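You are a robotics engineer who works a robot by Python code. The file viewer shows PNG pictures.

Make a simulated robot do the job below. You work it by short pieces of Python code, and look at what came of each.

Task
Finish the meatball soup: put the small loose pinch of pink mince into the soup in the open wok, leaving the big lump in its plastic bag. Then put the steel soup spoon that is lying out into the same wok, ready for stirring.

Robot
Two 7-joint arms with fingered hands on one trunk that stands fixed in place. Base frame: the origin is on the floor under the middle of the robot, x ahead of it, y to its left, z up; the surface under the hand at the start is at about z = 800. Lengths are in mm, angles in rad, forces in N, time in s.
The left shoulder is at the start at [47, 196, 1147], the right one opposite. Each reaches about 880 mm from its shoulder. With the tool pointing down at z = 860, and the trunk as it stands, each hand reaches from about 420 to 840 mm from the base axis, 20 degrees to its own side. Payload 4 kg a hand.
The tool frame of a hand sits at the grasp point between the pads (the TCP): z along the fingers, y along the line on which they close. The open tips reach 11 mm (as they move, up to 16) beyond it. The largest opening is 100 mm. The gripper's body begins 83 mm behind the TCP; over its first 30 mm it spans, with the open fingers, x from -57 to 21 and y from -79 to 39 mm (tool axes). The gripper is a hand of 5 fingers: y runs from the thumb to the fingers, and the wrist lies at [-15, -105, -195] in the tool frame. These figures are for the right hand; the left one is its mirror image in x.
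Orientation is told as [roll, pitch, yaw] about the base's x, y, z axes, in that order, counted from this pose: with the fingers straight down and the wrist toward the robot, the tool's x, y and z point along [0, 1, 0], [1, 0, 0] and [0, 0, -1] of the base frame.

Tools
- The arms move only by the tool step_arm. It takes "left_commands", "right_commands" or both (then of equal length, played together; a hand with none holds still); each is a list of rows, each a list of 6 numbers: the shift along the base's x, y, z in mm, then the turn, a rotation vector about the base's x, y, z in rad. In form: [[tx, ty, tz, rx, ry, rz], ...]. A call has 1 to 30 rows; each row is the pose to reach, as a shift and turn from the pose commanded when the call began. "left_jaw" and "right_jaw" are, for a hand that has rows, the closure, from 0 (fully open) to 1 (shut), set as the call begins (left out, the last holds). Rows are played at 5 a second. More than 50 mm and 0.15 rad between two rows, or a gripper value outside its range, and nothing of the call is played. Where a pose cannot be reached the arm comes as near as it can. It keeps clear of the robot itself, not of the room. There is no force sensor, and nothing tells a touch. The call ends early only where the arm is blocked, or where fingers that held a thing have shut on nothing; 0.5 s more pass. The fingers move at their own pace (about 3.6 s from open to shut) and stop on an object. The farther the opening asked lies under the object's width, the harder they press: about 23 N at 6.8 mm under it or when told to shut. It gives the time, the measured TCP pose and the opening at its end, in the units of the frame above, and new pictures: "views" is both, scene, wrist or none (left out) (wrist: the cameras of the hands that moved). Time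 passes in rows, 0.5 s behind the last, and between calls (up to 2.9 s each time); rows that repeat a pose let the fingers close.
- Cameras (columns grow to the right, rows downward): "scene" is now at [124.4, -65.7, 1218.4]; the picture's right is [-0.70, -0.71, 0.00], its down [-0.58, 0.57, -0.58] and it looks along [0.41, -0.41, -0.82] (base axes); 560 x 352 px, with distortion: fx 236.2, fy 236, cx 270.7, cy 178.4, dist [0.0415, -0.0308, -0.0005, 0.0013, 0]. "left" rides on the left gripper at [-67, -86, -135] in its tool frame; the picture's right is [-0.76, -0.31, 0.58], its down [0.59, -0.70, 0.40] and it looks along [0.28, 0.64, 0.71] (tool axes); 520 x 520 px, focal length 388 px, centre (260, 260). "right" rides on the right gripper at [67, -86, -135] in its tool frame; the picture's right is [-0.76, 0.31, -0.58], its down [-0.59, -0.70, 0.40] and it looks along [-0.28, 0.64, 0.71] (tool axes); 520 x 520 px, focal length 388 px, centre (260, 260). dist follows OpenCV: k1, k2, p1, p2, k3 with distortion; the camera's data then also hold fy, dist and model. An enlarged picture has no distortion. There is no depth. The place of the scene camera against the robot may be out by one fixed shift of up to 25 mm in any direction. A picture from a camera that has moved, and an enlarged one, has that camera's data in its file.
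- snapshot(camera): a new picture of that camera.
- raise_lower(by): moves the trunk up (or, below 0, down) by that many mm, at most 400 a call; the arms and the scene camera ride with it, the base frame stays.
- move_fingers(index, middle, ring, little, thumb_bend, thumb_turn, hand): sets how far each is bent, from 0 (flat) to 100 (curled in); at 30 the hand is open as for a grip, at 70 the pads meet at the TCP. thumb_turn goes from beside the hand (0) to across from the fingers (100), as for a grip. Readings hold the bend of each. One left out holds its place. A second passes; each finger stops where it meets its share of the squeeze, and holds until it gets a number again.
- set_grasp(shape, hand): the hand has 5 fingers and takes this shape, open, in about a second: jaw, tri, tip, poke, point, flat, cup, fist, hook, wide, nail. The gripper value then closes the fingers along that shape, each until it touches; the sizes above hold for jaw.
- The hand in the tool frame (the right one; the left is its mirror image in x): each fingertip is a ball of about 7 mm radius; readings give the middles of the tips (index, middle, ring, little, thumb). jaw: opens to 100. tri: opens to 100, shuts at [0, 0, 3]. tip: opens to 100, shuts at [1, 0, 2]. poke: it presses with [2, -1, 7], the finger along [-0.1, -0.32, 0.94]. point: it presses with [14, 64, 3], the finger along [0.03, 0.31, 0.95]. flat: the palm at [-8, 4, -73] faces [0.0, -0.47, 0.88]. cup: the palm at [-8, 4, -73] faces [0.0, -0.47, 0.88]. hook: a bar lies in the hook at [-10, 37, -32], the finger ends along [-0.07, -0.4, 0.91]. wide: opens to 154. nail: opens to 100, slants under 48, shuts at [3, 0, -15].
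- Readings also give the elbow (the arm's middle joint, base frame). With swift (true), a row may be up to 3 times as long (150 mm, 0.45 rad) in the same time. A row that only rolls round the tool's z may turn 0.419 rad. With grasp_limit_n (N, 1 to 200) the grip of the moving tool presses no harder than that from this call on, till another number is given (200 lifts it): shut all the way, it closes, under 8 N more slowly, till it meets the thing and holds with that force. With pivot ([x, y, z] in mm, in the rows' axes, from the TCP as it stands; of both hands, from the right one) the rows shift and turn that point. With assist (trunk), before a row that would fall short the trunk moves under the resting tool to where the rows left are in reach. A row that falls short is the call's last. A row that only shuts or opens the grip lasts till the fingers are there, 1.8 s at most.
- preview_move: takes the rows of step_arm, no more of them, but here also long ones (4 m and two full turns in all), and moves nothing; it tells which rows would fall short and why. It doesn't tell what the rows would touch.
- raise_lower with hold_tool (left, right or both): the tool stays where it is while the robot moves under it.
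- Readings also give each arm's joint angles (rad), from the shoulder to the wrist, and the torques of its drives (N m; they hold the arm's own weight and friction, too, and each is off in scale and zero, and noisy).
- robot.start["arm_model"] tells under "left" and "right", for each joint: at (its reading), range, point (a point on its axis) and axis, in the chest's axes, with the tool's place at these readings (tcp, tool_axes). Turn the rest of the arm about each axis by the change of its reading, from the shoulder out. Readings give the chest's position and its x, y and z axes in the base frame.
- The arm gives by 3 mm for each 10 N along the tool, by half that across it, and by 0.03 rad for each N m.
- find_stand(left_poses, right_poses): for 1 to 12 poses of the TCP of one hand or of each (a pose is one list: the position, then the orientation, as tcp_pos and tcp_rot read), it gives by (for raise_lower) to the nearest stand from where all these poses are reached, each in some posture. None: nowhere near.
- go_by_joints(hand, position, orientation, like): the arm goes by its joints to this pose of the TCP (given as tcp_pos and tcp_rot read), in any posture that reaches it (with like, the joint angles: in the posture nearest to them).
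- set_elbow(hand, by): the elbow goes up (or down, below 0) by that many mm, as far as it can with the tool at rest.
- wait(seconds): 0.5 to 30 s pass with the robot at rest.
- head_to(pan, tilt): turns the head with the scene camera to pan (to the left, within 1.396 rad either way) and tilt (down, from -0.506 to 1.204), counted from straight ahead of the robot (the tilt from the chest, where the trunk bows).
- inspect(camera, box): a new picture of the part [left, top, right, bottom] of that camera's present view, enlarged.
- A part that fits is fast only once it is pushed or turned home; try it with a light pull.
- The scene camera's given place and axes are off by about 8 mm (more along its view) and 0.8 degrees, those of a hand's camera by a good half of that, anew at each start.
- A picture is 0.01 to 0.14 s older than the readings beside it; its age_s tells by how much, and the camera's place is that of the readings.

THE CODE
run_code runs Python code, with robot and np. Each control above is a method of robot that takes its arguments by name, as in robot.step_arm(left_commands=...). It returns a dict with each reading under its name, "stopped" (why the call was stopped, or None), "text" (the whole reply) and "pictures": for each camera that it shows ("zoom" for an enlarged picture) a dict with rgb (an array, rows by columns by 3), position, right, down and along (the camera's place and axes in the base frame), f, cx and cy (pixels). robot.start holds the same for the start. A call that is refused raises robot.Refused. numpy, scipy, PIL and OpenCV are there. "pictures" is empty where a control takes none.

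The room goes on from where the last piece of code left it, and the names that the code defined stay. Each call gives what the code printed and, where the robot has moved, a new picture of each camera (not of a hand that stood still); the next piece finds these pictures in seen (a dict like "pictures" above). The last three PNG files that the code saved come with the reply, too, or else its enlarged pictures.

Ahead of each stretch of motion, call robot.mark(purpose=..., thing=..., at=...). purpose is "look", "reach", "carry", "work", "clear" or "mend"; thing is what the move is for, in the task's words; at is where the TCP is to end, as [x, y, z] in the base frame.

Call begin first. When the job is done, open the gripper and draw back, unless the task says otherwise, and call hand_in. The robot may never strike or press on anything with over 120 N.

Request:
begin()

```text
The code runs in /workdir/runs/start0.
time: 0.0
left_tcp_pos: [578.8, -45.9, 1244.6]
left_tcp_rot: [-0.002, 0.001, -0.001]
left_width: 99.8
left_shape: jaw
left_bend: [30.0, 30.0, 30.0, 30.0, 30.0, 98.0]
left_fingertips: [[-5.9, 55.4, -0.1], [11.5, 57.0, 3.8], [27.6, 57.8, 0.4], [43.6, 52.8, -21.5], [-0.5, -57.9, 3.3]]
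left_joint angles: [1.831, 0.04, -0.848, 1.29, 0.848, -2.011, 0.899]
left_joint torques: [10.55, 1.89, 7.72, 2.41, -0.34, 0.54, 0.34]
left_elbow: [382.0, 186.7, 1223.7]
right_tcp_pos: [351.2, -532.4, 1278.9]
right_tcp_rot: [0.001, 0.002, 0.002]
right_width: 100.1
right_shape: jaw
right_bend: [30.0, 30.0, 30.0, 30.0, 30.0, 98.0]
right_fingertips: [[6.1, 55.4, 0.6], [-11.0, 56.6, 4.2], [-27.6, 57.7, -0.3], [-43.4, 53.0, -20.9], [0.3, -57.6, 2.4]]
right_joint angles: [0.656, 1.937, 0.093, 1.522, 1.936, -1.597, -0.012]
right_joint torques: [4.06, 14.72, 8.54, -0.87, 0.2, 0.94, 0.34]
right_elbow: [4.6, -515.1, 1272.6]
trunk travel left (down, up): [-346.0, 401.0]
chest position: [27.3, -0.5, 1148.7]
chest axes: [[0.996, -0.0002, -0.0895], [0.0002, 1.0, 0.0002], [0.0895, -0.0002, 0.996]]
head pan, tilt: [-0.78, 0.955]
at 0 s; pictures: scene, right, left
```

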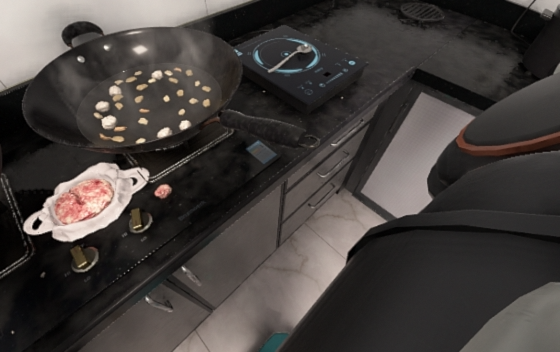

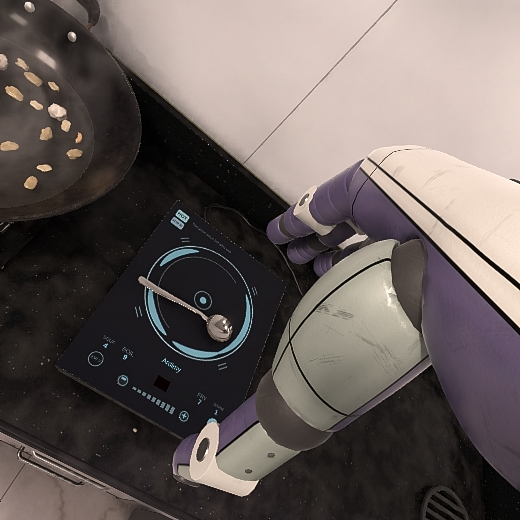

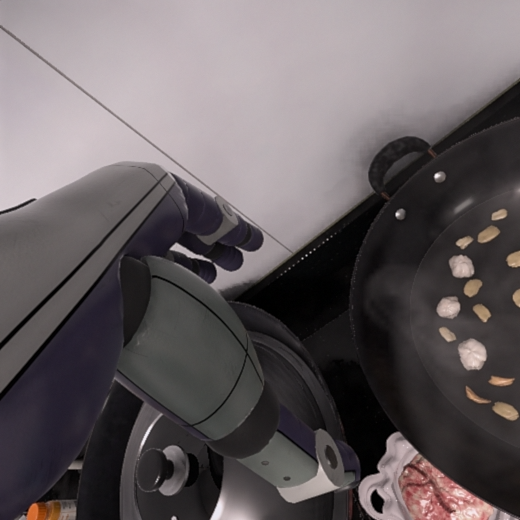

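```python
from PIL import Image
S=robot.start
print(S.keys())
for k,p in S['pictures'].items():
    print(k,{a:b for a,b in p.items() if a!='rgb'})
print(S['arm_model'])
z=robot.inspect(camera='scene',box=[110,140,230,230]); z1=z['pictures']['zoom']
print({a:b for a,b in z1.items() if a!='rgb'}, z1['rgb'].shape)
z=robot.inspect(camera='scene',box=[230,15,370,115]); z2=z['pictures']['zoom']
z=robot.inspect(camera='right',box=[120,240,260,380]); z3=z['pictures']['zoom']
```

```text
dict_keys(['stopped', 'text', 'time', 'left_tcp_pos', 'left_tcp_rot', 'left_width', 'left_shape', 'left_bend', 'left_fingertips', 'left_joint angles', 'left_joint torques', 'left_elbow', 'right_tcp_pos', 'right_tcp_rot', 'right_width', 'right_shape', 'right_bend', 'right_fingertips', 'right_joint angles', 'right_joint torques', 'right_elbow', 'trunk travel left (down, up)', 'chest position', 'chest axes', 'head pan, tilt', 'pictures', 'arm_model'])
scene {'position': array([ 124.4,  -65.7, 1218.4]), 'right': array([-7.042e-01, -7.100e-01,  1.000e-04]), 'down': array([-0.5795,  0.5746, -0.578 ]), 'along': array([ 0.4103, -0.4071, -0.8161]), 'f': 236.2, 'cx': 270.7, 'cy': 178.4, 'fy': 236.0, 'dist': array([ 0.0415, -0.0308, -0.0005,  0.0013,  0.    ]), 'model': 'radial', 'age_s': 0.039}
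right {'position': array([ 263.9, -466.9, 1413.4]), 'right': array([ 0.3073, -0.757 ,  0.5766]), 'down': array([-0.7041, -0.5885, -0.3974]), 'along': array([ 0.6401, -0.2839, -0.7139]), 'f': 388.0, 'cx': 260.0, 'cy': 260.0, 'age_s': 0.023}
left {'position': array([ 492.8, -111.3, 1377.8]), 'right': array([-0.3061, -0.7572, -0.5769]), 'down': array([-0.7038,  0.5882, -0.3985]), 'along': array([ 0.6411,  0.284 , -0.713 ]), 'f': 388.0, 'cx': 260.0, 'cy': 260.0, 'age_s': 0.044}
{'left': {'at': [1.83068, 0.03962, -0.84753, 1.28927, 0.84788, -2.0101, 0.89937], 'range': [[-1.15192, 2.96706], [-0.40143, 2.56563], [-2.56563, 2.56563], [0.03491, 2.51327], [-2.86234, 2.86234], [-2.00713, 2.00713], [-3.00197, 3.00197]], 'point': [[19.5, 125.4, 0.2], [19.5, 196.4, 0.2], [119.0, 200.5, 26.7], [346.6, 187.2, 108.1], [389.4, 122.9, 180.5], [417.9, -29.7, 329.8], [454.8, -29.7, 289.0]], 'axis': [[0.0, -1.0, 0.0002], [-0.2573, 0.0002, 0.9663], [-0.9656, -0.0397, -0.2571], [0.2182, -0.6614, -0.7176], [-0.1323, 0.7084, -0.6933], [-0.5807, -0.6222, -0.525], [-0.6708, 0.0002, 0.7416]], 'slides': [False, False, False, False, False, False, False], 'tcp': [540.1, -44.8, 145.0], 'tool_axes': [[0.0001, 1.0, -0.0003], [0.996, -0.0001, 0.0894], [0.0894, -0.0003, -0.996]]}, 'right': {'at': [0.65677, 1.93784, 0.09338, 1.52228, 1.93609, -1.59767, -0.01239], 'range': [[-1.15192, 2.96706], [-0.40143, 2.56563], [-2.56563, 2.56563], [0.03491, 2.51327], [-2.86234, 2.86234], [-2.00713, 2.00713], [-3.00197, 3.00197]], 'point': [[19.5, -125.0, 0.3], [19.5, -196.0, 0.3], [-3.0, -292.1, 29.6], [-33.3, -515.3, 118.5], [32.3, -544.9, 196.1], [188.2, -547.4, 344.7], [225.1, -547.4, 303.9]], 'axis': [[0.0, -1.0, 0.0002], [-0.7918, -0.0001, -0.6108], [-0.2192, -0.9333, 0.2843], [-0.6414, 0.3575, 0.6788], [0.7237, -0.0117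, 0.69], [-0.0087, -0.9999, -0.0078], [0.6704, 0.0, -0.742]], 'slides': [False, False, False, False, False, False, False], 'tcp': [310.3, -532.4, 159.9], 'tool_axes': [[-0.0005, 1.0, -0.0005], [0.996, 0.0005, 0.0888], [0.0888, -0.0004, -0.996]]}}
{'position': array([ 124.4,  -65.7, 1218.4]), 'right': array([-7.042e-01, -7.100e-01,  1.000e-04]), 'down': array([-0.5795,  0.5746, -0.578 ]), 'along': array([ 0.4103, -0.4071, -0.8161]), 'f': 920.1, 'cx': 669.0, 'cy': 149.3, 'age_s': 0.039} (350, 560, 3)
at 0 s; pictures: 002_zoom.png, 003_zoom.png, 004_zoom.png
```

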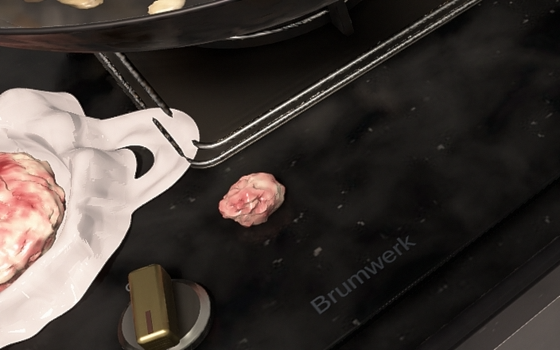

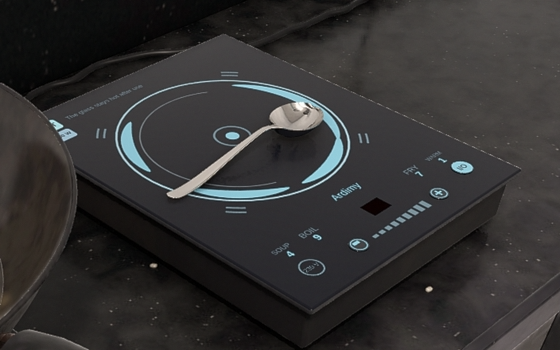

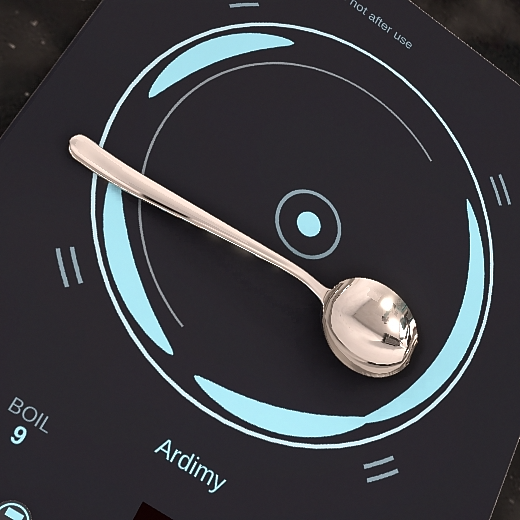

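```python
import cv2
np.set_printoptions(precision=3,suppress=True)
def ray(p,u,v):
    if 'dist' in p:
        K=np.array([[p['f'],0,p['cx']],[0,p['fy'],p['cy']],[0,0,1]])
        x,y=cv2.undistortPoints(np.array([[[u,v]]],float),K,np.array(p['dist']))[0,0]
    else:
        x=(u-p['cx'])/p['f'];y=(v-p['cy'])/p['f']
    d=np.array(p['along'])+x*np.array(p['right'])+y*np.array(p['down'])
    return np.array(p['position'],float),d/np.linalg.norm(d)
def atz(p,u,v,z):
    o,d=ray(p,u,v);return o+d*(z-o[2])/d[2]
def tri(*obs):
    A=np.zeros((3,3));b=np.zeros(3);R=[]
    for p,u,v in obs:
        o,d=ray(p,u,v);M=np.eye(3)-np.outer(d,d);A+=M;b+=M@o;R.append((o,M))
    X=np.linalg.solve(A,b)
    return X,[round(float(np.linalg.norm(M@(X-o))),1) for o,M in R]
def proj(p,X):
    d=np.array(X,float)-p['position'];x=d@p['right']/(d@p['along']);y=d@p['down']/(d@p['along'])
    if 'dist' in p:
        k1,k2,p1,p2,k3=p['dist'];r2=x*x+y*y;s=1+k1*r2+k2*r2*r2
        x,y=x*s+2*p1*x*y+p2*(r2+2*x*x),y*s+p1*(r2+2*y*y)+2*p2*x*y
    return np.array([p['cx']+p['f']*x,p['cy']+p.get('fy',p['f'])*y])
print('centre',tri((z2,232.5,135),(z3,308,223)))
print('spoon end',tri((z2,168,196),(z3,71,141)))
print('spoon neck',tri((z2,272,126),(z3,328,295)))
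print('bowl',tri((z2,296,115),(z3,371,327)))
P0=S['pictures']
print('display',tri((z2,375,206),(P0['right'],161,382)))
print('plus',tri((z2,438,193),(P0['right'],183.5,416)))
print('230',tri((z2,311,267),(P0['right'],95,358)))
z4=robot.inspect(camera='scene',box=[10,10,260,170])['pictures']['zoom']
z5=robot.inspect(camera='left',box=[330,130,520,430])['pictures']['zoom']
z6=robot.inspect(camera='right',box=[0,0,240,240])['pictures']['zoom']
```

```text
centre (array([ 622.84 , -627.974,  834.714]), [0.9, 0.9])
spoon end (array([ 586.763, -514.136,  838.866]), [0.4, 0.4])
spoon neck (array([ 593.24 , -648.885,  844.747]), [1.2, 1.2])
bowl (array([ 589.3  , -674.226,  847.39 ]), [0.1, 0.1])
display (array([ 463.959, -628.842,  834.228]), [0.2, 0.2])
plus (array([ 439.801, -685.115,  831.822]), [1.4, 1.4])
230 (array([ 445.435, -526.83 ,  836.04 ]), [0.9, 0.9])
at 0 s; pictures: 005_zoom.png, 006_zoom.png, 007_zoom.png
```

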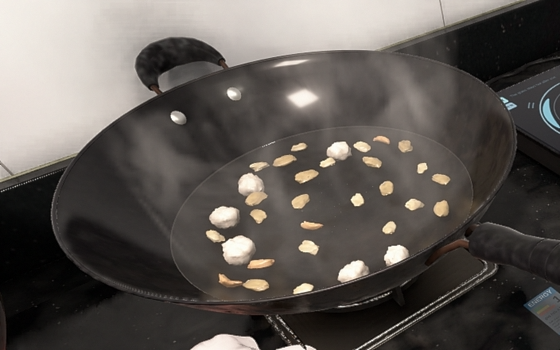

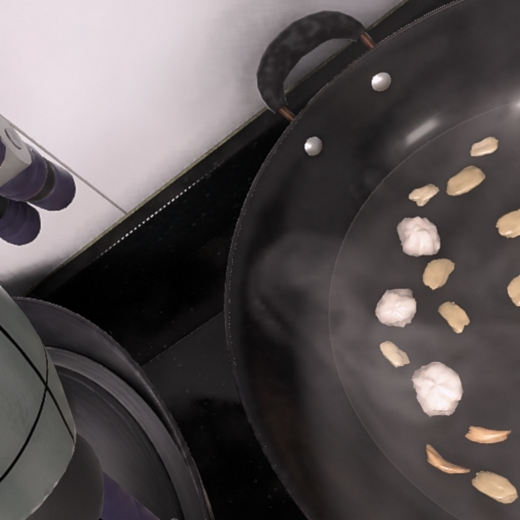

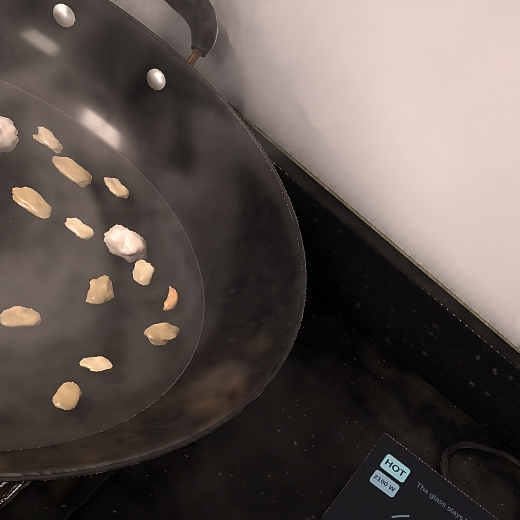

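```python
from scipy.optimize import least_squares
print('rivet1',tri((z4,178,117),(z5,313,146),(z6,64,15)))
print('rivet2',tri((z4,234,93),(z5,380,82),(z6,156,79)))
print('ballA',tri((z4,250,184),(z5,418,236)))
print('ballB',tri((z4,224,216),(z5,396,307)))
print('ballC',tri((z4,238,250),(z5,437,388)))
print('ballD',tri((z4,339,150),(z6,124,243)))
print('g1',tri((z4,284,160),(z5,465,181),(z6,71,170)))
print('g2',tri((z4,299,147),(z5,484,146),(z6,116,187)))
print('g3',tri((z4,441,208),(z6,66,396)))
print('g4',tri((z4,256,285),(z5,495,487)))
def fitc(obs,x0):
    def f(x):
        return [np.linalg.norm(atz(p,u,v,x[2])[:2]-x[:2])-x[3] for p,u,v in obs]
    r=least_squares(f,x0);return r.x,np.round(r.fun,1)
rim=[(z4,51,210),(z4,75,157),(z4,140,104),(z4,240,64),(z4,350,50),(z4,450,67),(z4,516,135),(z4,500,188),(z4,400,268),(z4,300,297),(z4,200,303),(z4,100,277),
(z5,226,300),(z5,245,195),(z5,330,80),(z5,440,10),(z5,250,420),(z5,305,517),(z6,306,280),(z6,270,160),(z6,150,25),(z6,260,390),(z6,130,462)]
print(fitc(rim,[650,-200,930,200]))
soup=[(z4,170,240),(z4,200,185),(z4,270,145),(z4,350,126),(z4,430,137),(z4,473,190),(z5,330,290),(z5,365,190),(z5,450,118),(z5,360,410),(z6,204,290),(z6,160,180),(z6,60,105),(z6,165,390)]
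print(fitc(soup,[650,-200,880,140]))
for z in (790,800,810,820): print(z,atz(z1,252,200,z), atz(z1,220,208,z),atz(z1,285,190,z))
z7=robot.inspect(camera='left',box=[340,400,520,520])['pictures']['zoom']
z8=robot.inspect(camera='scene',box=[10,140,210,290])['pictures']['zoom']
z9=robot.inspect(camera='scene',box=[140,175,188,207])['pictures']['zoom']
```

```text
rivet1 (array([ 807.282, -138.861,  934.844]), [3.6, 4.4, 4.6])
rivet2 (array([ 819.005, -203.989,  934.081]), [3.4, 4.1, 4.8])
ballA (array([ 721.138, -155.12 ,  885.143]), [4.2, 4.2])
ballB (array([ 685.596, -112.405,  885.412]), [4.8, 4.8])
ballC (array([ 626.507, -100.94 ,  883.869]), [5.0, 5.0])
ballD (array([ 727.412, -258.837,  877.136]), [0.6, 0.6])
g1 (array([ 738.844, -203.289,  886.82 ]), [4.8, 5.0, 4.0])
g2 (array([ 753.584, -228.746,  886.182]), [4.8, 5.0, 4.1])
g3 (array([ 609.988, -305.485,  836.235]), [7.6, 7.6])
g4 (array([562.128, -92.584, 888.064]), [5.4, 5.4])
(array([ 633.099, -200.096,  948.56 ,  206.238]), array([ 3.5,  4.1,  4.9,  2.8, -3.8, -8.8, -2.3,  1. ,  6.9,  3.9,  1.4,
       -0.5, -9.1, -6.3, -5.2, -4.6, -7.4, -3.2,  3.3,  7.2, 14. , -0.6,
       -1.2]))
(array([ 641.989, -202.919,  881.51 ,  150.311]), array([ 7.3,  3.1, -5.6, -4. , -1.4,  3.5, -8.4, -5.5, -1.5, -3.9, -0.9,
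       10.4,  8.6, -1.6]))
790 [476.781 -92.807 790.   ] [484.473 -77.737 790.   ] [ 469.764 -109.149  790.   ]
800 [468.556 -92.175 800.   ] [476.068 -77.456 800.   ] [ 461.702 -108.135  800.   ]
810 [460.33  -91.542 810.   ] [467.663 -77.175 810.   ] [ 453.64  -107.121  810.   ]
820 [452.105 -90.909 820.   ] [459.258 -76.894 820.   ] [ 445.578 -106.106  820.   ]
at 0 s; pictures: 008_zoom.png, 009_zoom.png, 010_zoom.png
```

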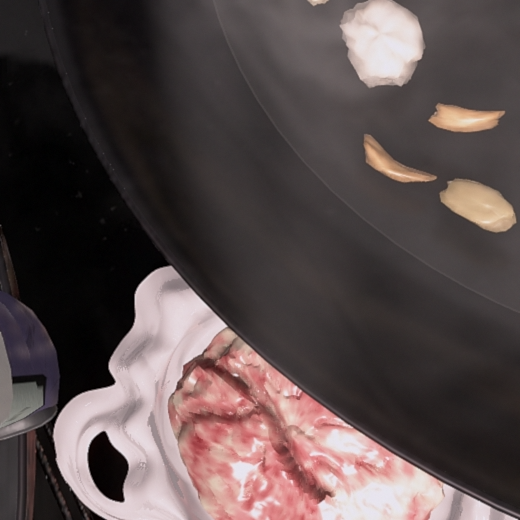

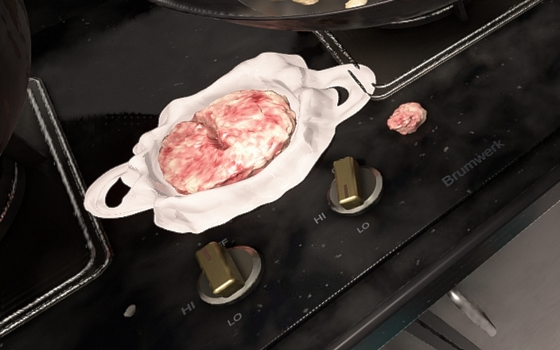

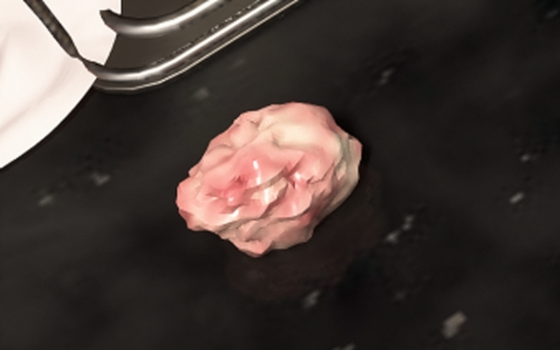

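```python
z10=robot.inspect(camera='scene',box=[190,90,340,180])['pictures']['zoom']
robot.mark(purpose='look',thing='pinch of pink mince',at=[460,-92,810])
r=robot.head_to(pan=-0.1,tilt=0.8)
s1=r['pictures']['scene']
print({a:b for a,b in s1.items() if a!='rgb'})
print(proj(s1,[460,-92,810]),proj(s1,[640,-200,945]))
```

```text
{'position': array([ 163.3,  -10.5, 1233.8]), 'right': array([-0.098, -0.995, -0.   ]), 'down': array([-0.714,  0.07 , -0.697]), 'along': array([ 0.694, -0.068, -0.717]), 'f': 236.2, 'cx': 270.7, 'cy': 178.4, 'fy': 236.0, 'dist': array([ 0.042, -0.031, -0.001,  0.001,  0.   ]), 'model': 'radial', 'age_s': 0.027}
[294.631 214.178] [332.01  112.781]
at 1 s; pictures: scene, 011_zoom.png
```

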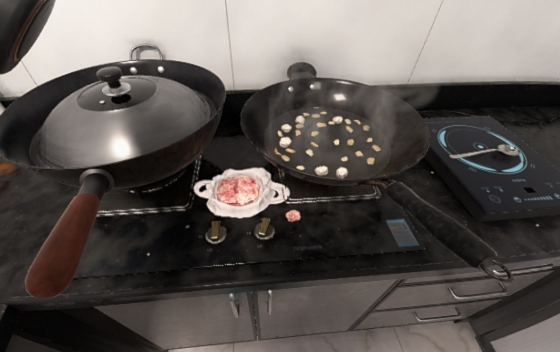

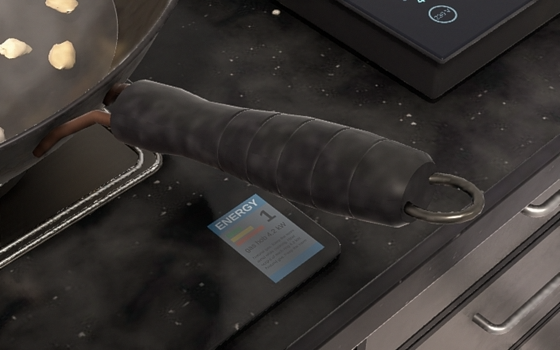

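```python
y1=robot.inspect(camera='scene',box=[230,55,440,195])['pictures']['zoom']
y2=robot.inspect(camera='scene',box=[185,160,335,255])['pictures']['zoom']
y3=robot.inspect(camera='scene',box=[350,110,560,290])['pictures']['zoom']
```

```text
at 1 s; pictures: 014_zoom.png, 015_zoom.png, 016_zoom.png
```

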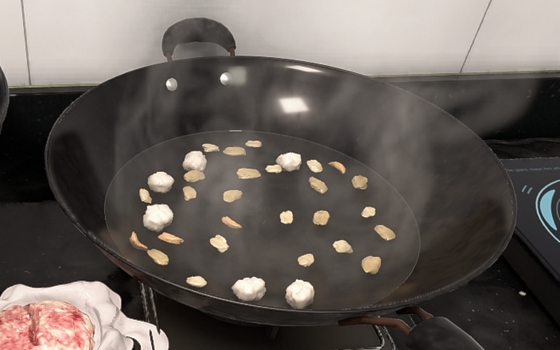

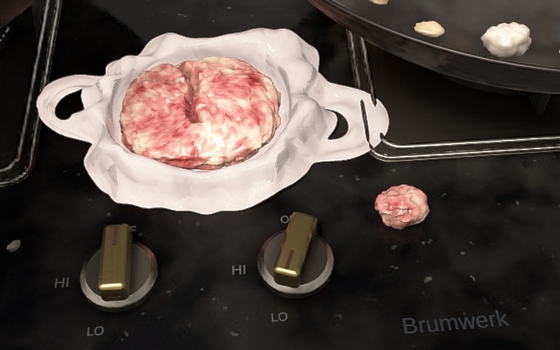

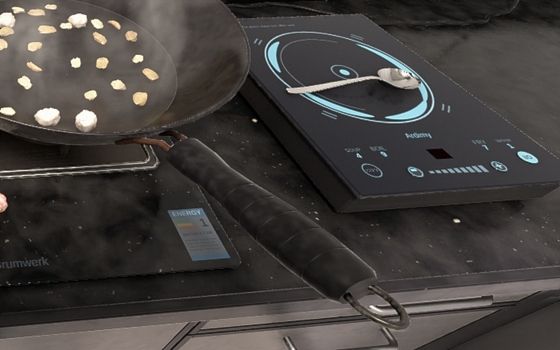

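```python
from scipy.spatial.transform import Rotation as Rot
def corr(p,cam,C):
    c=C[cam];B=np.array([p['right'],p['down'],p['along']]).T
    B2=B@Rot.from_rotvec(c[3:6]).as_matrix()
    q=dict(p);q['position']=np.array(p['position'])+B@c[:3]+(C['shift'] if cam=='s' else 0)
    q['right'],q['down'],q['along']=B2.T
    return q
R0=P0['right'];L0=P0['left'];S0=P0['scene']
F={
'centre':[('s',z2,232.5,135),('r',z3,308,223),('s',y3,344.5,71.5)],
'sp_end':[('s',z2,168,196),('r',z3,71,141),('s',y3,286,90)],
'sp_neck':[('s',z2,272,126),('r',z3,328,295),('s',y3,380,77)],
'display':[('s',z2,375,206),('r',R0,161,382),('s',y3,439.5,153.5)],
'plus':[('s',z2,438,193),('r',R0,183.5,416),('s',y3,499,166)],
'230':[('s',z2,311,267),('r',R0,95,358),('s',y3,372,170.5)],
'rivet1':[('s',z4,178,117),('l',z5,313,146),('r',z6,64,15),('s',y1,171,84)],
'rivet2':[('s',z4,234,93),('l',z5,380,82),('r',z6,156,79),('s',y1,225.5,78)],
'ballA':[('s',z4,250,184),('l',z5,418,236),('s',y1,194.5,160)],
'ballB':[('s',z4,224,216),('l',z5,396,307),('s',y1,160,182)],
'ballC':[('s',z4,238,250),('l',z5,437,388),('s',y1,157.5,217)],
'ballD':[('s',z4,339,150),('r',z6,124,243),('s',y1,288.5,161)],
'g1':[('s',z4,284,160),('l',z5,465,181),('r',z6,71,170),('s',y1,234,151)],
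'g2':[('s',z4,299,147),('l',z5,484,146),('r',z6,116,187),('s',y1,253.5,143.5)],
'g3':[('s',z4,441,179),('r',z6,66,396),('s',y1,384,232)],
'g4':[('s',z4,256,285),('l',z5,495,487),('s',y1,158,257)],
'g5':[('s',z4,422,168),('r',z6,96,363),('s',y1,368,212)],
'g6':[('s',z4,258,166),('l',z5,423,195),('r',z6,47,139),('s',y1,210.5,148)],
'g7':[('s',z4,260,263.5),('l',z5,487,434),('s',y1,170,238)],
'baghole':[('s',z8,117,192),('l',z7,106,466),('s',y2,70,104)],
'pinch':[('s',z1,252,200),('s',y2,401.5,206)],
'hend':[('s',z10,420,190),('s',y3,355,288)],
'energy':[('s',z10,208,226),('s',y3,168,210)],
'energy2':[('s',z10,277,282),('s',y3,192,260)],
'energy3':[('s',z10,324,247),('s',y3,231,257)],
}
def BA(F):
    names=list(F)
    X0=np.array([tri(*[o[1:] for o in F[n]])[0] for n in names])
    def unpack(x): return {'s':x[:6],'l':x[6:12],'r':x[12:18],'shift':x[18:21]},x[21:].reshape(-1,3)
    sig=np.array([4,4,7,.008,.008,.008]+[2.5,2.5,4,.005,.005,.005]*2+[10,10,10])
    def f(x):
        C,X=unpack(x);res=list(x[:21]/sig)
        for n,Xi in zip(names,X):
            for cam,p,u,v in F[n]:
                q=corr(p,cam,C);res+=list((proj(q,Xi)-[u,v])/p['f']/0.0015)
        return res
    r=least_squares(f,np.r_[np.zeros(21),X0.ravel()],x_scale=np.r_[sig,np.ones(X0.size)*3],loss='soft_l1')
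    C,X=unpack(r.x)
    cov=np.linalg.inv(r.jac.T@r.jac);sd=np.sqrt(np.diag(cov))[21:].reshape(-1,3)
    print('cost',r.cost,'max',np.abs(r.fun).max());print(C)
    for n,a,b in zip(names,X,sd):print(n,np.round(a,1),np.round(b,1))
    return C,dict(zip(names,X))
C,X=BA(F)
cz=lambda p,c:corr(p,c,C)
camof=lambda p:'l' if p is z5 else 'r' if p is z6 else 's'
rim2=[(cz(p,camof(p)),u,v) for p,u,v in rim+[(y1,45,160),(y1,230,56),(y1,517,205),(y1,400,88),(y1,300,312),(y1,100,243)]]
print(fitc(rim2,[650,-200,930,200]))
print(fitc([(cz(p,camof(p)),u,v) for p,u,v in soup+[(y1,105,200),(y1,421,240),(y1,235,130)]],[650,-200,880,140]))
```

```text
cost 13.962843360928183 max 2.0160949080683253
{'s': array([ 1.567,  0.507, -3.98 ,  0.003,  0.003, -0.014]), 'l': array([-1.116, -0.314, -0.485,  0.004, -0.002,  0.004]), 'r': array([-0.661,  0.689,  1.733, -0.002, -0.001, -0.006]), 'shift': array([ -2.369, -10.465,   3.951])}
centre [ 609.1 -623.5  852.9] [5.4 5.5 8. ]
sp_end [ 575.2 -514.   854.4] [4.7 4.1 7.8]
sp_neck [ 578.6 -643.   865.4] [5.1 5.8 7.9]
display [ 454.  -625.1  854.1] [4.  5.4 8. ]
plus [ 430.9 -678.8  853.1] [4.  6.2 8.1]
230 [ 436.6 -527.2  853.5] [3.6 4.1 7.7]
rivet1 [ 805.5 -141.4  935.1] [7.  3.4 6.7]
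rivet2 [ 816.4 -206.4  935.3] [7.1 3.2 6.7]
ballA [ 722.4 -158.6  885.9] [5.9 3.3 7.2]
ballB [ 687.5 -115.7  884.5] [5.5 3.5 7.2]
ballC [ 628.1 -104.6  883.1] [4.8 3.5 7.1]
ballD [ 716.  -263.9  885. ] [6.  3.  7.3]
g1 [ 736.8 -206.3  887.7] [6.1 3.1 7.2]
g2 [ 751.  -231.7  887.6] [6.3 3.1 7.2]
g3 [ 582.8 -317.6  886.9] [4.5 2.8 7.1]
g4 [563.5 -96.3 887. ] [4.2 3.5 7. ]
g5 [ 615.8 -314.3  886.8] [4.8 2.8 7.1]
g6 [ 746.5 -180.2  887. ] [6.3 3.2 7.2]
g7 [ 590.2 -111.4  886.3] [4.4 3.4 7. ]
baghole [550.8 100.5 815.3] [4.6 5.5 7.9]
pinch [ 451.1 -101.8  818.3] [ 6.3  3.7 10.3]
hend [ 255.3 -273.   989.1] [3.5 4.2 6.8]
energy [ 431.6 -303.1  809. ] [ 6.2  5.4 10.9]
energy2 [ 374.1 -308.8  798.4] [ 5.   5.4 10.9]
energy3 [ 366.6 -341.9  812.4] [ 5.1  6.1 10.8]
(array([ 626.471, -204.435,  954.253,  205.645]), array([-0.3, -0.7,  0.6,  2. ,  0.3, -2.9, -0.3,  0.8,  5.2,  2.3, -0.1,
       -2.5, -1.7,  1.3,  0.5, -2. , -1.8,  0.2, -0.2,  1.1,  5. , -2.1,
       -1.7, -1.1, -0.7, -0.1,  0.3,  0.8, -2.2]))
(array([ 632.864, -206.69 ,  886.341,  152.993]), array([ 1.3, -0.6, -5.2,  0.1,  2.6,  1.6, -2. ,  1.5,  2.8, -1.8, -4.4,
        5.2,  2. , -4.9,  0.5,  2.1, -0.8]))
at 1 s; pictures: none, as the robot has not moved
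```

```python
s1c=cz(s1,'s');y2c=cz(y2,'s');L0c=cz(L0,'l')
print('lid knob',tri((s1c,109,72),(L0c,151,470)))
print('left wok',fitc([(s1c,226,100),(s1c,200,68),(s1c,140,60),(s1c,60,76),(s1c,200,158),(s1c,150,181),(s1c,20,165),(L0c,260,308),(L0c,315,365),(L0c,338,425),(L0c,80,470),(L0c,95,410)],[630,230,960,200]))
for z in (970,1000,1020): print('lhandle',z,atz(s1c,95,180,z),atz(s1c,47,280,z))
for n,(u,v,z) in dict(knobR=(296,264,812),knobRtip=(304,215,835),knobRtail=(287,272,835),knobRedge=(333,262,812),knobL=(119,277,812),bagh=(380,140,812),bagf=(300,180,812),wire=(385,158,810),wire2=(550,152,810)).items(): print(n,atz(y2c,u,v,z))
print('edge',atz(s1c,280,283,800),'wall',atz(s1c,232,92,860))
Rb=np.array([[0,1,0],[1,0,0],[0,0,-1.]]).T
def Rtool(rpy): return Rot.from_euler('xyz',rpy).as_matrix()@Rb
def rpy_of(R): return Rot.from_matrix(R@Rb.T).as_euler('xyz')
def ori(yaw,roll,pitch=0): # deg; roll about closing axis (base x before yaw), pitch about base y before yaw
    return Rtool(np.radians([roll,pitch,yaw]))
WC=np.array([628,-205.])
prof=np.array([[0,835],[60,838],[110,857],[156,886],[185,920],[209,956]])
def segd(P,a,b):
    a=np.array(a,float);b=np.array(b,float);t=np.clip((P-a)@(b-a)/((b-a)@(b-a)),0,1);return np.linalg.norm(P-a-t[:,None]*(b-a),axis=1)
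def wokd(P):
    q=np.c_[np.linalg.norm(P[:,:2]-WC,axis=1),P[:,2]]
    return np.min([segd(q,prof[i],prof[i+1]) for i in range(len(prof)-1)],axis=0)
def handpts(side,op=55):
    pts=[];h=op/2+7
    for x in (9,-11,-28,-46):
        pts+=[(x,h,0 if x>-40 else -15,8),(x,h+8,-22,10),(x,h+10,-45,11),(x,h*0.5+20,-65,11),(x,28,-83,12),(x,12,-105,12),(x,-5,-125,12),(x,-40,-100,12)]
    pts+=[(0,-h,3,8),(0,-h-5,-25,12),(0,-h-5,-55,16),(0,-45,-90,22)]
    pts+=[(-15,-55,-130,42),(-15,-75,-155,42),(-15,-105,-195,50),(67,-86,-135,32)]
    A=np.array(pts,float)
    if side=='left':A[:,0]*=-1
    return A
def clear(side,p,R,op=55):
    A=handpts(side,op);P=A[:,:3]@R.T+p;r=A[:,3]
    return dict(wok=(wokd(P)-r).min(),h=(segd(P,[430,-240,950],[240,-276,992])-r-20).min(),knob=(segd(P,[400,-45,825],[430,-52,825])-r-14).min(),top=(P[:,2]-r-808).min(),lh=(segd(P,[430,205,960],[240,200,1010])-r-22).min())
G=np.array([451,-102,820.])
for yaw in (-75,-90,-105,-120):
  for roll in (25,32,40):
    for pitch in (0,-6):
      R=ori(yaw,roll,pitch)
      print(yaw,roll,pitch,{k:round(v) for k,v in clear('left',G,R).items()},'z',R[:,2],'wrist',np.round(G+R@[15,-105,-195]))
```

```text
lid knob (array([ 643.356,  238.559, 1053.247]), [1.0, 1.0])
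left wok (array([ 620.412,  239.616, 1002.71 ,  225.714]), array([-11.7,  -3.3,   7.5,   0.9,  30.2,  28.2, -33.8,   3.1, -11.2,
       -19.1,  -3.3,  12.6]))
lhandle 970 [438.356 223.429 970.   ] [282.781 212.67  970.   ]
lhandle 1000 [ 407.196  196.16  1000.   ] [ 268.891  186.596 1000.   ]
lhandle 1020 [ 386.422  177.981 1020.   ] [ 259.631  169.213 1020.   ]
knobR [421.507 -37.903 812.   ]
knobRtip [438.235 -43.736 835.   ]
knobRtail [402.891 -31.973 835.   ]
knobRedge [421.078 -58.801 812.   ]
knobL [421.349  60.538 812.   ]
bagh [507.346 -97.597 812.   ]
bagf [479.919 -44.511 812.   ]
wire [494.224 -99.06  810.   ]
wire2 [ 490.609 -204.054  810.   ]
edge [320.531 -58.978 800.   ] wall [955.102  36.042 860.   ]
-75 25 0 {'wok': -12, 'h': 84, 'knob': -3, 'top': 0, 'lh': 150} z [ 0.408  0.109 -0.906] wrist [ 357.  -18. 1003.]
-75 25 -6 {'wok': -8, 'h': 90, 'knob': -8, 'top': -2, 'lh': 132} z [ 0.433  0.018 -0.901] wrist [353.  -0. 991.]
-75 32 0 {'wok': -5, 'h': 83, 'knob': -4, 'top': -1, 'lh': 155} z [ 0.512  0.137 -0.848] wrist [336. -24. 993.]
-75 32 -6 {'wok': -2, 'h': 89, 'knob': -8, 'top': -2, 'lh': 138} z [ 0.535  0.052 -0.843] wrist [332.  -7. 981.]
-75 40 0 {'wok': 2, 'h': 81, 'knob': -4, 'top': -2, 'lh': 160} z [ 0.621  0.166 -0.766] wrist [314. -30. 979.]
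-75 40 -6 {'wok': 2, 'h': 88, 'knob': -8, 'top': -2, 'lh': 146} z [ 0.642  0.089 -0.762] wrist [310. -15. 967.]
-90 25 0 {'wok': -8, 'h': 87, 'knob': -3, 'top': 0, 'lh': 131} z [ 0.423  0.    -0.906] wrist [ 382.    3. 1003.]
-90 25 -6 {'wok': -6, 'h': 92, 'knob': -7, 'top': -2, 'lh': 111} z [ 0.423 -0.095 -0.901] wrist [382.  22. 991.]
-90 32 0 {'wok': 1, 'h': 85, 'knob': -5, 'top': -1, 'lh': 129} z [ 0.53   0.    -0.848] wrist [360.   3. 993.]
-90 32 -6 {'wok': 2, 'h': 91, 'knob': -9, 'top': -2, 'lh': 111} z [ 0.53  -0.089 -0.843] wrist [360.  21. 981.]
-90 40 0 {'wok': 9, 'h': 83, 'knob': -8, 'top': -2, 'lh': 128} z [ 0.643  0.    -0.766] wrist [337.   3. 979.]
-90 40 -6 {'wok': 8, 'h': 89, 'knob': -12, 'top': -2, 'lh': 112} z [ 0.643 -0.08  -0.762] wrist [337.  19. 967.]
-105 25 0 {'wok': -4, 'h': 83, 'knob': 3, 'top': 0, 'lh': 119} z [ 0.408 -0.109 -0.906] wrist [ 412.   17. 1003.]
-105 25 -6 {'wok': -3, 'h': 89, 'knob': 0, 'top': -2, 'lh': 99} z [ 0.384 -0.201 -0.901] wrist [417.  35. 991.]
-105 32 0 {'wok': 7, 'h': 83, 'knob': 0, 'top': -1, 'lh': 110} z [ 0.512 -0.137 -0.848] wrist [391.  23. 993.]
-105 32 -6 {'wok': 7, 'h': 88, 'knob': -3, 'top': -2, 'lh': 93} z [ 0.489 -0.223 -0.843] wrist [395.  40. 981.]
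-105 40 0 {'wok': 17, 'h': 84, 'knob': -4, 'top': -2, 'lh': 102} z [ 0.621 -0.166 -0.766] wrist [368.  29. 979.]
-105 40 -6 {'wok': 15, 'h': 88, 'knob': -6, 'top': -2, 'lh': 87} z [ 0.6   -0.244 -0.762] wrist [372.  44. 967.]
-120 25 0 {'wok': -4, 'h': 81, 'knob': 12, 'top': 0, 'lh': 115} z [ 0.366 -0.211 -0.906] wrist [ 444.   23. 1003.]
-120 25 -6 {'wok': -3, 'h': 85, 'knob': 10, 'top': -2, 'lh': 98} z [ 0.319 -0.293 -0.901] wrist [453.  39. 991.]
-120 32 0 {'wok': 11, 'h': 84, 'knob': 9, 'top': -1, 'lh': 101} z [ 0.459 -0.265 -0.848] wrist [425.  34. 993.]
-120 32 -6 {'wok': 11, 'h': 86, 'knob': 7, 'top': -2, 'lh': 85} z [ 0.415 -0.342 -0.843] wrist [434.  49. 981.]
-120 40 0 {'wok': 25, 'h': 86, 'knob': 5, 'top': -2, 'lh': 87} z [ 0.557 -0.321 -0.766] wrist [405.  46. 979.]
-120 40 -6 {'wok': 22, 'h': 89, 'knob': 4, 'top': -2, 'lh': 73} z [ 0.517 -0.391 -0.762] wrist [413.  60. 967.]
at 1 s; pictures: none, as the robot has not moved
```

```python
z1c=cz(z1,'s');z8c=cz(z8,'s')
print('knob top far',tri((z1c,144,268),(y2c,304,215)))
print('knob top near',tri((z1c,153,336),(y2c,287,271)))
print('HI',tri((z8c,319.5,218),(y2c,239,269.5)))
print('LO',tri((z8c,363,227.5),(y2c,279.5,317.5)))
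print('LO2',tri((z8c,234.5,320),(y2c,95.5,331)))
print('B',tri((z1c,320,304),(y2c,409,325)))
print('wire',tri((z1c,190,162),(y2c,371,148)))
print('baghole',tri((z1c,141,163),(y2c,338,125)))
print('bagfront',tri((z8c,165,229),(y2c,110,204)))
def cur(r,side): return np.array(r[side+'_tcp_pos']),Rtool(r[side+'_tcp_rot'])
def row(p0,R0_,p,R): return list(map(float,np.r_[np.array(p)-p0,Rot.from_matrix(R@R0_.T).as_rotvec()]))
p0,Rl0=cur(S,'left')
for yaw in (-115,-125):
    Rg=ori(yaw,35)
    W=[([470,-60,1150],ori(yaw*0.45,12)),([385,-62,1010],ori(yaw*0.85,28)),(G-Rg[:,2]*110,Rg),(G,Rg)]
    pr=robot.preview_move(left_commands=[row(p0,Rl0,*w) for w in W])
    print(pr)
    print(robot.find_stand(left_poses=[list(G)+list(rpy_of(Rg))])['text'])
```

```text
knob top far (array([441.244, -44.063, 830.895]), [0.2, 0.2])
knob top near (array([403.133, -31.735, 834.878]), [0.5, 0.5])
HI (array([420.055,  -5.716, 812.479]), [0.3, 0.3])
LO (array([388.458, -26.608, 813.436]), [0.2, 0.2])
LO2 (array([389.755,  71.13 , 811.036]), [0.6, 0.6])
B (array([380.081, -95.559, 810.107]), [0.2, 0.2])
wire (array([499.128, -90.421, 814.257]), [0.4, 0.4])
baghole (array([522.553, -71.672, 809.46 ]), [1.4, 1.4])
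bagfront (array([397.92 ,  45.704, 915.373]), [2.5, 2.5])
{'stopped': None, 'text': 'every row is in reach\nleft fingertips at the last pose, as now bent (base frame): [[423.0, -149.0, 817.0], [436.0, -158.0, 823.0], [447.0, -163.0, 836.0], [449.0, -159.0, 862.0], [476.0, -49.0, 818.0]]', 'every row is in reach': '', 'left fingertips at the last pose, as now bent (base frame)': [[423.0, -149.0, 817.0], [436.0, -158.0, 823.0], [447.0, -163.0, 836.0], [449.0, -159.0, 862.0], [476.0, -49.0, 818.0]], 'pictures': {}}
by: 0.0
{'stopped': None, 'text': 'every row is in reach\nleft fingertips at the last pose, as now bent (base frame): [[415.0, -143.0, 817.0], [427.0, -154.0, 823.0], [436.0, -162.0, 836.0], [439.0, -158.0, 862.0], [485.0, -55.0, 818.0]]', 'every row is in reach': '', 'left fingertips at the last pose, as now bent (base frame)': [[415.0, -143.0, 817.0], [427.0, -154.0, 823.0], [436.0, -162.0, 836.0], [439.0, -158.0, 862.0], [485.0, -55.0, 818.0]], 'pictures': {}}
by: 0.0
at 1 s; pictures: scene
```

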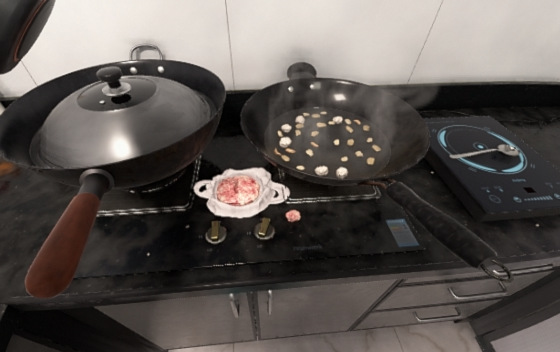

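```python
from scipy.interpolate import CubicSpline
from scipy.spatial.transform import Slerp
def path(p0,R0_,W,dmax=35,amax=0.13,ease=True):
    Ps=np.array([p0]+[w[0] for w in W],float);Rs=Rot.from_matrix([R0_]+[w[1] for w in W])
    seg=[max(np.linalg.norm(Ps[i+1]-Ps[i])/dmax,(Rs[i+1]*Rs[i].inv()).magnitude()/amax,1e-3) for i in range(len(W))]
    T=np.r_[0,np.cumsum(seg)]
    n=int(np.ceil(T[-1]))+(2 if ease else 0)
    w=np.ones(n)
    if ease and n>=4: w[0]=w[-1]=0.35;w[1]=w[-2]=0.75
    t=np.clip(np.cumsum(w)/w.sum()*T[-1],0,T[-1])
    cs=CubicSpline(T,Ps,bc_type='natural');sl=Slerp(T,Rs)
    return [(cs(a),sl(a).as_matrix()) for a in t]
CMD={'left':cur(S,'left'),'right':cur(S,'right')}
def show(r,side):
    print('stopped',r['stopped'],'t',r['time'])
    for k in ('tcp_pos','tcp_rot','width','bend','fingertips','elbow','joint angles','joint torques'): print(k,r[side+'_'+k])
    print('chest',r['chest position'])
def go(side,PP,jaw=None,views='both',**kw):
    p0,R0_=CMD[side]
    a={side+'_commands':[row(p0,R0_,*q) for q in PP],'views':views}
    if jaw is not None:a[side+'_jaw']=jaw
    r=robot.step_arm(**a,**kw)
    CMD[side]=(np.array(PP[-1][0],float),PP[-1][1])
    if r['stopped'] or np.linalg.norm(np.array(r[side+'_tcp_pos'])-PP[-1][0])>8: print(r['text'])
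    show(r,side);return r
Rg=ori(-120,35);G=np.array([451,-102,822.])
A1=G-Rg[:,2]*110
PP=path(*CMD['left'],[([440,-58,1070],ori(-72,21)),(A1,Rg)])
for p,R in PP: print(np.round(p),{k:round(v) for k,v in clear('left',p,R,60).items()})
robot.mark(purpose='reach',thing='small loose pinch of pink mince',at=G.tolist())
r=robot.set_grasp(shape='tri',hand='left');show(r,'left')
r=go('left',PP[:15],jaw=0.48)
```

```text
[ 573.  -46. 1239.] {'wok': 273, 'h': 334, 'knob': 403, 'top': 420, 'lh': 357}
[ 562.  -47. 1228.] {'wok': 261, 'h': 323, 'knob': 388, 'top': 408, 'lh': 344}
[ 546.  -48. 1213.] {'wok': 244, 'h': 309, 'knob': 370, 'top': 392, 'lh': 327}
[ 531.  -49. 1197.] {'wok': 228, 'h': 296, 'knob': 352, 'top': 376, 'lh': 311}
[ 516.  -50. 1181.] {'wok': 213, 'h': 279, 'knob': 334, 'top': 360, 'lh': 295}
[ 502.  -51. 1165.] {'wok': 198, 'h': 257, 'knob': 316, 'top': 344, 'lh': 280}
[ 488.  -52. 1148.] {'wok': 182, 'h': 237, 'knob': 299, 'top': 327, 'lh': 266}
[ 475.  -54. 1131.] {'wok': 168, 'h': 217, 'knob': 281, 'top': 310, 'lh': 253}
[ 463.  -55. 1113.] {'wok': 149, 'h': 197, 'knob': 263, 'top': 293, 'lh': 241}
[ 452.  -56. 1094.] {'wok': 128, 'h': 179, 'knob': 245, 'top': 274, 'lh': 230}
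[ 442.  -58. 1074.] {'wok': 107, 'h': 161, 'knob': 226, 'top': 255, 'lh': 221}
[ 433.  -59. 1053.] {'wok': 87, 'h': 147, 'knob': 205, 'top': 234, 'lh': 197}
[ 425.  -61. 1032.] {'wok': 69, 'h': 134, 'knob': 183, 'top': 212, 'lh': 170}
[ 419.  -63. 1009.] {'wok': 52, 'h': 124, 'knob': 160, 'top': 190, 'lh': 145}
[412. -65. 986.] {'wok': 37, 'h': 117, 'knob': 137, 'top': 166, 'lh': 123}
[407. -66. 962.] {'wok': 22, 'h': 106, 'knob': 113, 'top': 143, 'lh': 103}
[402. -68. 939.] {'wok': 21, 'h': 96, 'knob': 89, 'top': 118, 'lh': 88}
[398. -70. 921.] {'wok': 21, 'h': 93, 'knob': 72, 'top': 100, 'lh': 81}
[396. -70. 912.] {'wok': 25, 'h': 92, 'knob': 63, 'top': 91, 'lh': 78}
stopped None t 2.4
tcp_pos [578.7, -45.8, 1244.6]
tcp_rot [-0.002, 0.001, -0.001]
width 99.8
bend [31.0, 30.0, 91.0, 91.0, 29.0, 98.0]
fingertips [[-8.0, 54.7, -0.1], [9.2, 56.6, 3.8], [24.2, -14.5, -35.0], [35.3, -14.1, -40.8], [-0.5, -57.9, 3.3]]
elbow [382.0, 186.7, 1223.7]
joint angles [1.831, 0.04, -0.848, 1.29, 0.848, -2.011, 0.899]
joint torques [10.8, 2.39, 6.89, 2.87, -0.32, 0.47, 0.23]
chest [27.2, -0.5, 1148.7]
stopped None t 5.8
tcp_pos [410.3, -65.4, 987.5]
tcp_rot [0.51, -0.028, -1.718]
width 52.7
bend [49.0, 50.0, 94.0, 96.0, 49.0, 100.0]
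fingertips [[-9.3, 32.7, 3.7], [8.6, 33.2, 2.8], [24.1, -17.4, -41.3], [33.7, -15.9, -48.1], [-0.7, -34.9, 2.1]]
elbow [338.7, 353.8, 1055.2]
joint angles [1.321, 0.567, -1.169, 2.285, 1.107, -1.18, -0.23]
joint torques [7.72, 1.67, 8.95, 2.81, -0.1, 0.81, 0.31]
chest [27.5, 0.9, 1147.4]
at 6 s; pictures: scene, left
```

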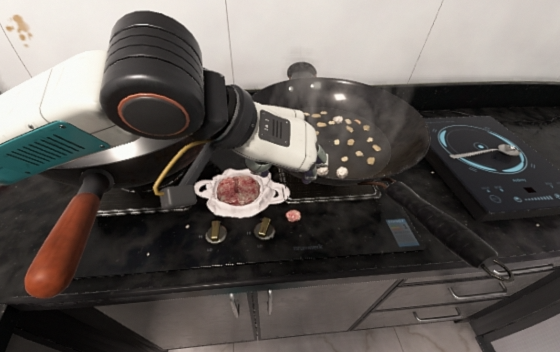

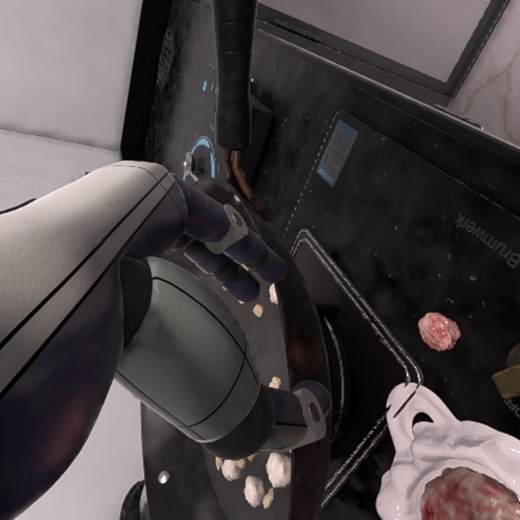

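```python
rA=r;L1=r['pictures']['left'];s2=r['pictures']['scene']
w1=robot.inspect(camera='left',box=[360,290,520,450])['pictures']['zoom']
w2=robot.inspect(camera='left',box=[290,80,520,310])['pictures']['zoom']
w3=robot.inspect(camera='scene',box=[0,0,340,300])['pictures']['zoom']
AM=S['arm_model']
def fk(side,q,r):
    m=AM[side];R=np.eye(3);t=np.zeros(3);pts=[];axs=[]
    for i in range(7):
        p=np.array(m['point'][i]);a=np.array(m['axis'][i]);a=a/np.linalg.norm(a)
        pts.append(R@p+t);axs.append(R@a)
        Ri=Rot.from_rotvec(a*(q[i]-m['at'][i])).as_matrix()
        t=R@(p-Ri@p)+t;R=R@Ri
    Cc=np.array(r['chest axes']).T;c=np.array(r['chest position'])
    return Cc@(R@m['tcp']+t)+c,Cc@R@np.array(m['tool_axes']).T,np.array(pts)@Cc.T+c,np.array(axs)@Cc.T
o=fk('left',rA['left_joint angles'],rA);print(o[0],rpy_of(o[1]));print(o[2]);print(o[3])
print([np.round(proj(cz(s2,'s'),p)) for p in o[2][3:]])
def ik(side,p,R,q0,r,ez=None):
    lo,hi=np.array(AM[side]['range']).T
    def f(q):
        a,b,pts,_=fk(side,q,r)
        res=list(a-p)+list(200*Rot.from_matrix(b@R.T).as_rotvec())+list(0.3*(q-q0))
        if ez is not None:res.append(0.1*(pts[3][2]-ez))
        return res
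    s=least_squares(f,np.clip(q0,lo+1e-3,hi-1e-3),bounds=(lo,hi));return s.x,np.linalg.norm(s.fun[:6])
q0=np.array(rA['left_joint angles'])
for nm,(p,R) in dict(now=CMD['left'],pre=(A1,Rg),grasp=(G,Rg)).items():
  for ez in (1000,1060,1120,1180,1240,1300):
    q,e=ik('left',p,R,q0,rA,ez);o=fk('left',q,rA);print(nm,ez,np.round(q,2),round(e,1),np.round(o[2][3]),np.round(o[2][5]))
```

```text
[410.711 -63.67  986.085] [ 0.509 -0.03  -1.718]
[[  46.951  126.298 1145.871]
 [  46.964  197.298 1145.883]
 [ 128.924  252.649 1116.948]
 [ 338.08   357.981 1055.647]
 [ 361.103  259.722 1087.632]
 [ 345.933   57.598 1160.463]
 [ 362.09    20.595 1123.103]]
[[-0.    -1.    -0.   ]
 [ 0.333 -0.     0.943]
 [-0.795 -0.537  0.281]
 [-0.109 -0.33  -0.938]
 [ 0.07   0.938 -0.338]
 [-0.935 -0.056 -0.349]
 [-0.294  0.673  0.679]]
[array([-73., 196.]), array([-31., 155.]), array([143.,  81.]), array([204., 112.])]
now 1000 [ 1.13  0.47 -0.96  2.27  1.07 -1.37 -0.33] 0.0 [ 330.  329. 1000.] [ 349.   56. 1162.]
now 1060 [ 1.34  0.57 -1.18  2.27  1.12 -1.17 -0.23] 0.0 [ 340.  357. 1060.] [ 349.   56. 1162.]
now 1120 [ 1.56  0.62 -1.41  2.27  1.15 -0.99 -0.13] 0.0 [ 343.  371. 1120.] [ 349.   56. 1162.]
now 1180 [ 1.78  0.62 -1.64  2.27  1.16 -0.81 -0.03] 0.0 [ 341.  373. 1180.] [ 349.   56. 1162.]
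now 1240 [ 2.01  0.59 -1.88  2.27  1.15 -0.62  0.09] 0.0 [ 334.  364. 1240.] [ 349.   56. 1162.]
now 1300 [ 2.22  0.51 -2.1   2.27  1.06 -0.43  0.29] 0.0 [ 320.  341. 1300.] [ 349.   56. 1162.]
pre 1000 [ 1.11  0.62 -1.2   2.23  1.2  -1.   -0.82] 0.0 [ 305.  373. 1000.] [ 363.   70. 1080.]
pre 1060 [ 1.35  0.67 -1.45  2.23  1.23 -0.81 -0.73] 0.0 [ 323.  385. 1060.] [ 363.   70. 1080.]
pre 1120 [ 1.59  0.66 -1.71  2.23  1.23 -0.61 -0.63] 0.0 [ 335.  385. 1120.] [ 363.   70. 1080.]
pre 1180 [ 1.81  0.61 -1.96  2.23  1.19 -0.42 -0.49] 0.0 [ 342.  372. 1180.] [ 363.   70. 1080.]
pre 1240 [ 2.02  0.52 -2.19  2.23  0.98 -0.23 -0.17] 0.0 [ 344.  345. 1240.] [ 363.   70. 1080.]
pre 1300 [ 2.21  0.36 -2.4   2.23 -0.33 -0.13  1.25] 0.0 [ 338.  300. 1299.] [ 363.   70. 1080.]
grasp 1000 [ 1.16  0.52 -1.45  1.91  1.22 -0.73 -0.99] 0.0 [ 323.  343. 1000.] [417.  39. 990.]
grasp 1060 [ 1.4   0.52 -1.73  1.91  1.26 -0.52 -0.87] 0.0 [ 348.  341. 1060.] [417.  39. 990.]
grasp 1120 [ 1.62  0.46 -2.    1.91  1.25 -0.31 -0.71] 0.0 [ 366.  325. 1120.] [417.  39. 990.]
grasp 1180 [ 1.82  0.35 -2.25  1.91  0.82 -0.1  -0.12] 0.0 [ 377.  291. 1180.] [417.  39. 990.]
grasp 1240 [ 2.01  0.16 -2.5   1.91 -1.18 -0.21  2.07] 0.0 [ 377.  232. 1240.] [417.  39. 990.]
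grasp 1300 [ 2.05  0.09 -2.57  1.91 -1.23 -0.28  2.18] 0.6 [ 374.  213. 1253.] [417.  38. 991.]
at 6 s; pictures: 025_zoom.png, 026_zoom.png, 027_zoom.png
```

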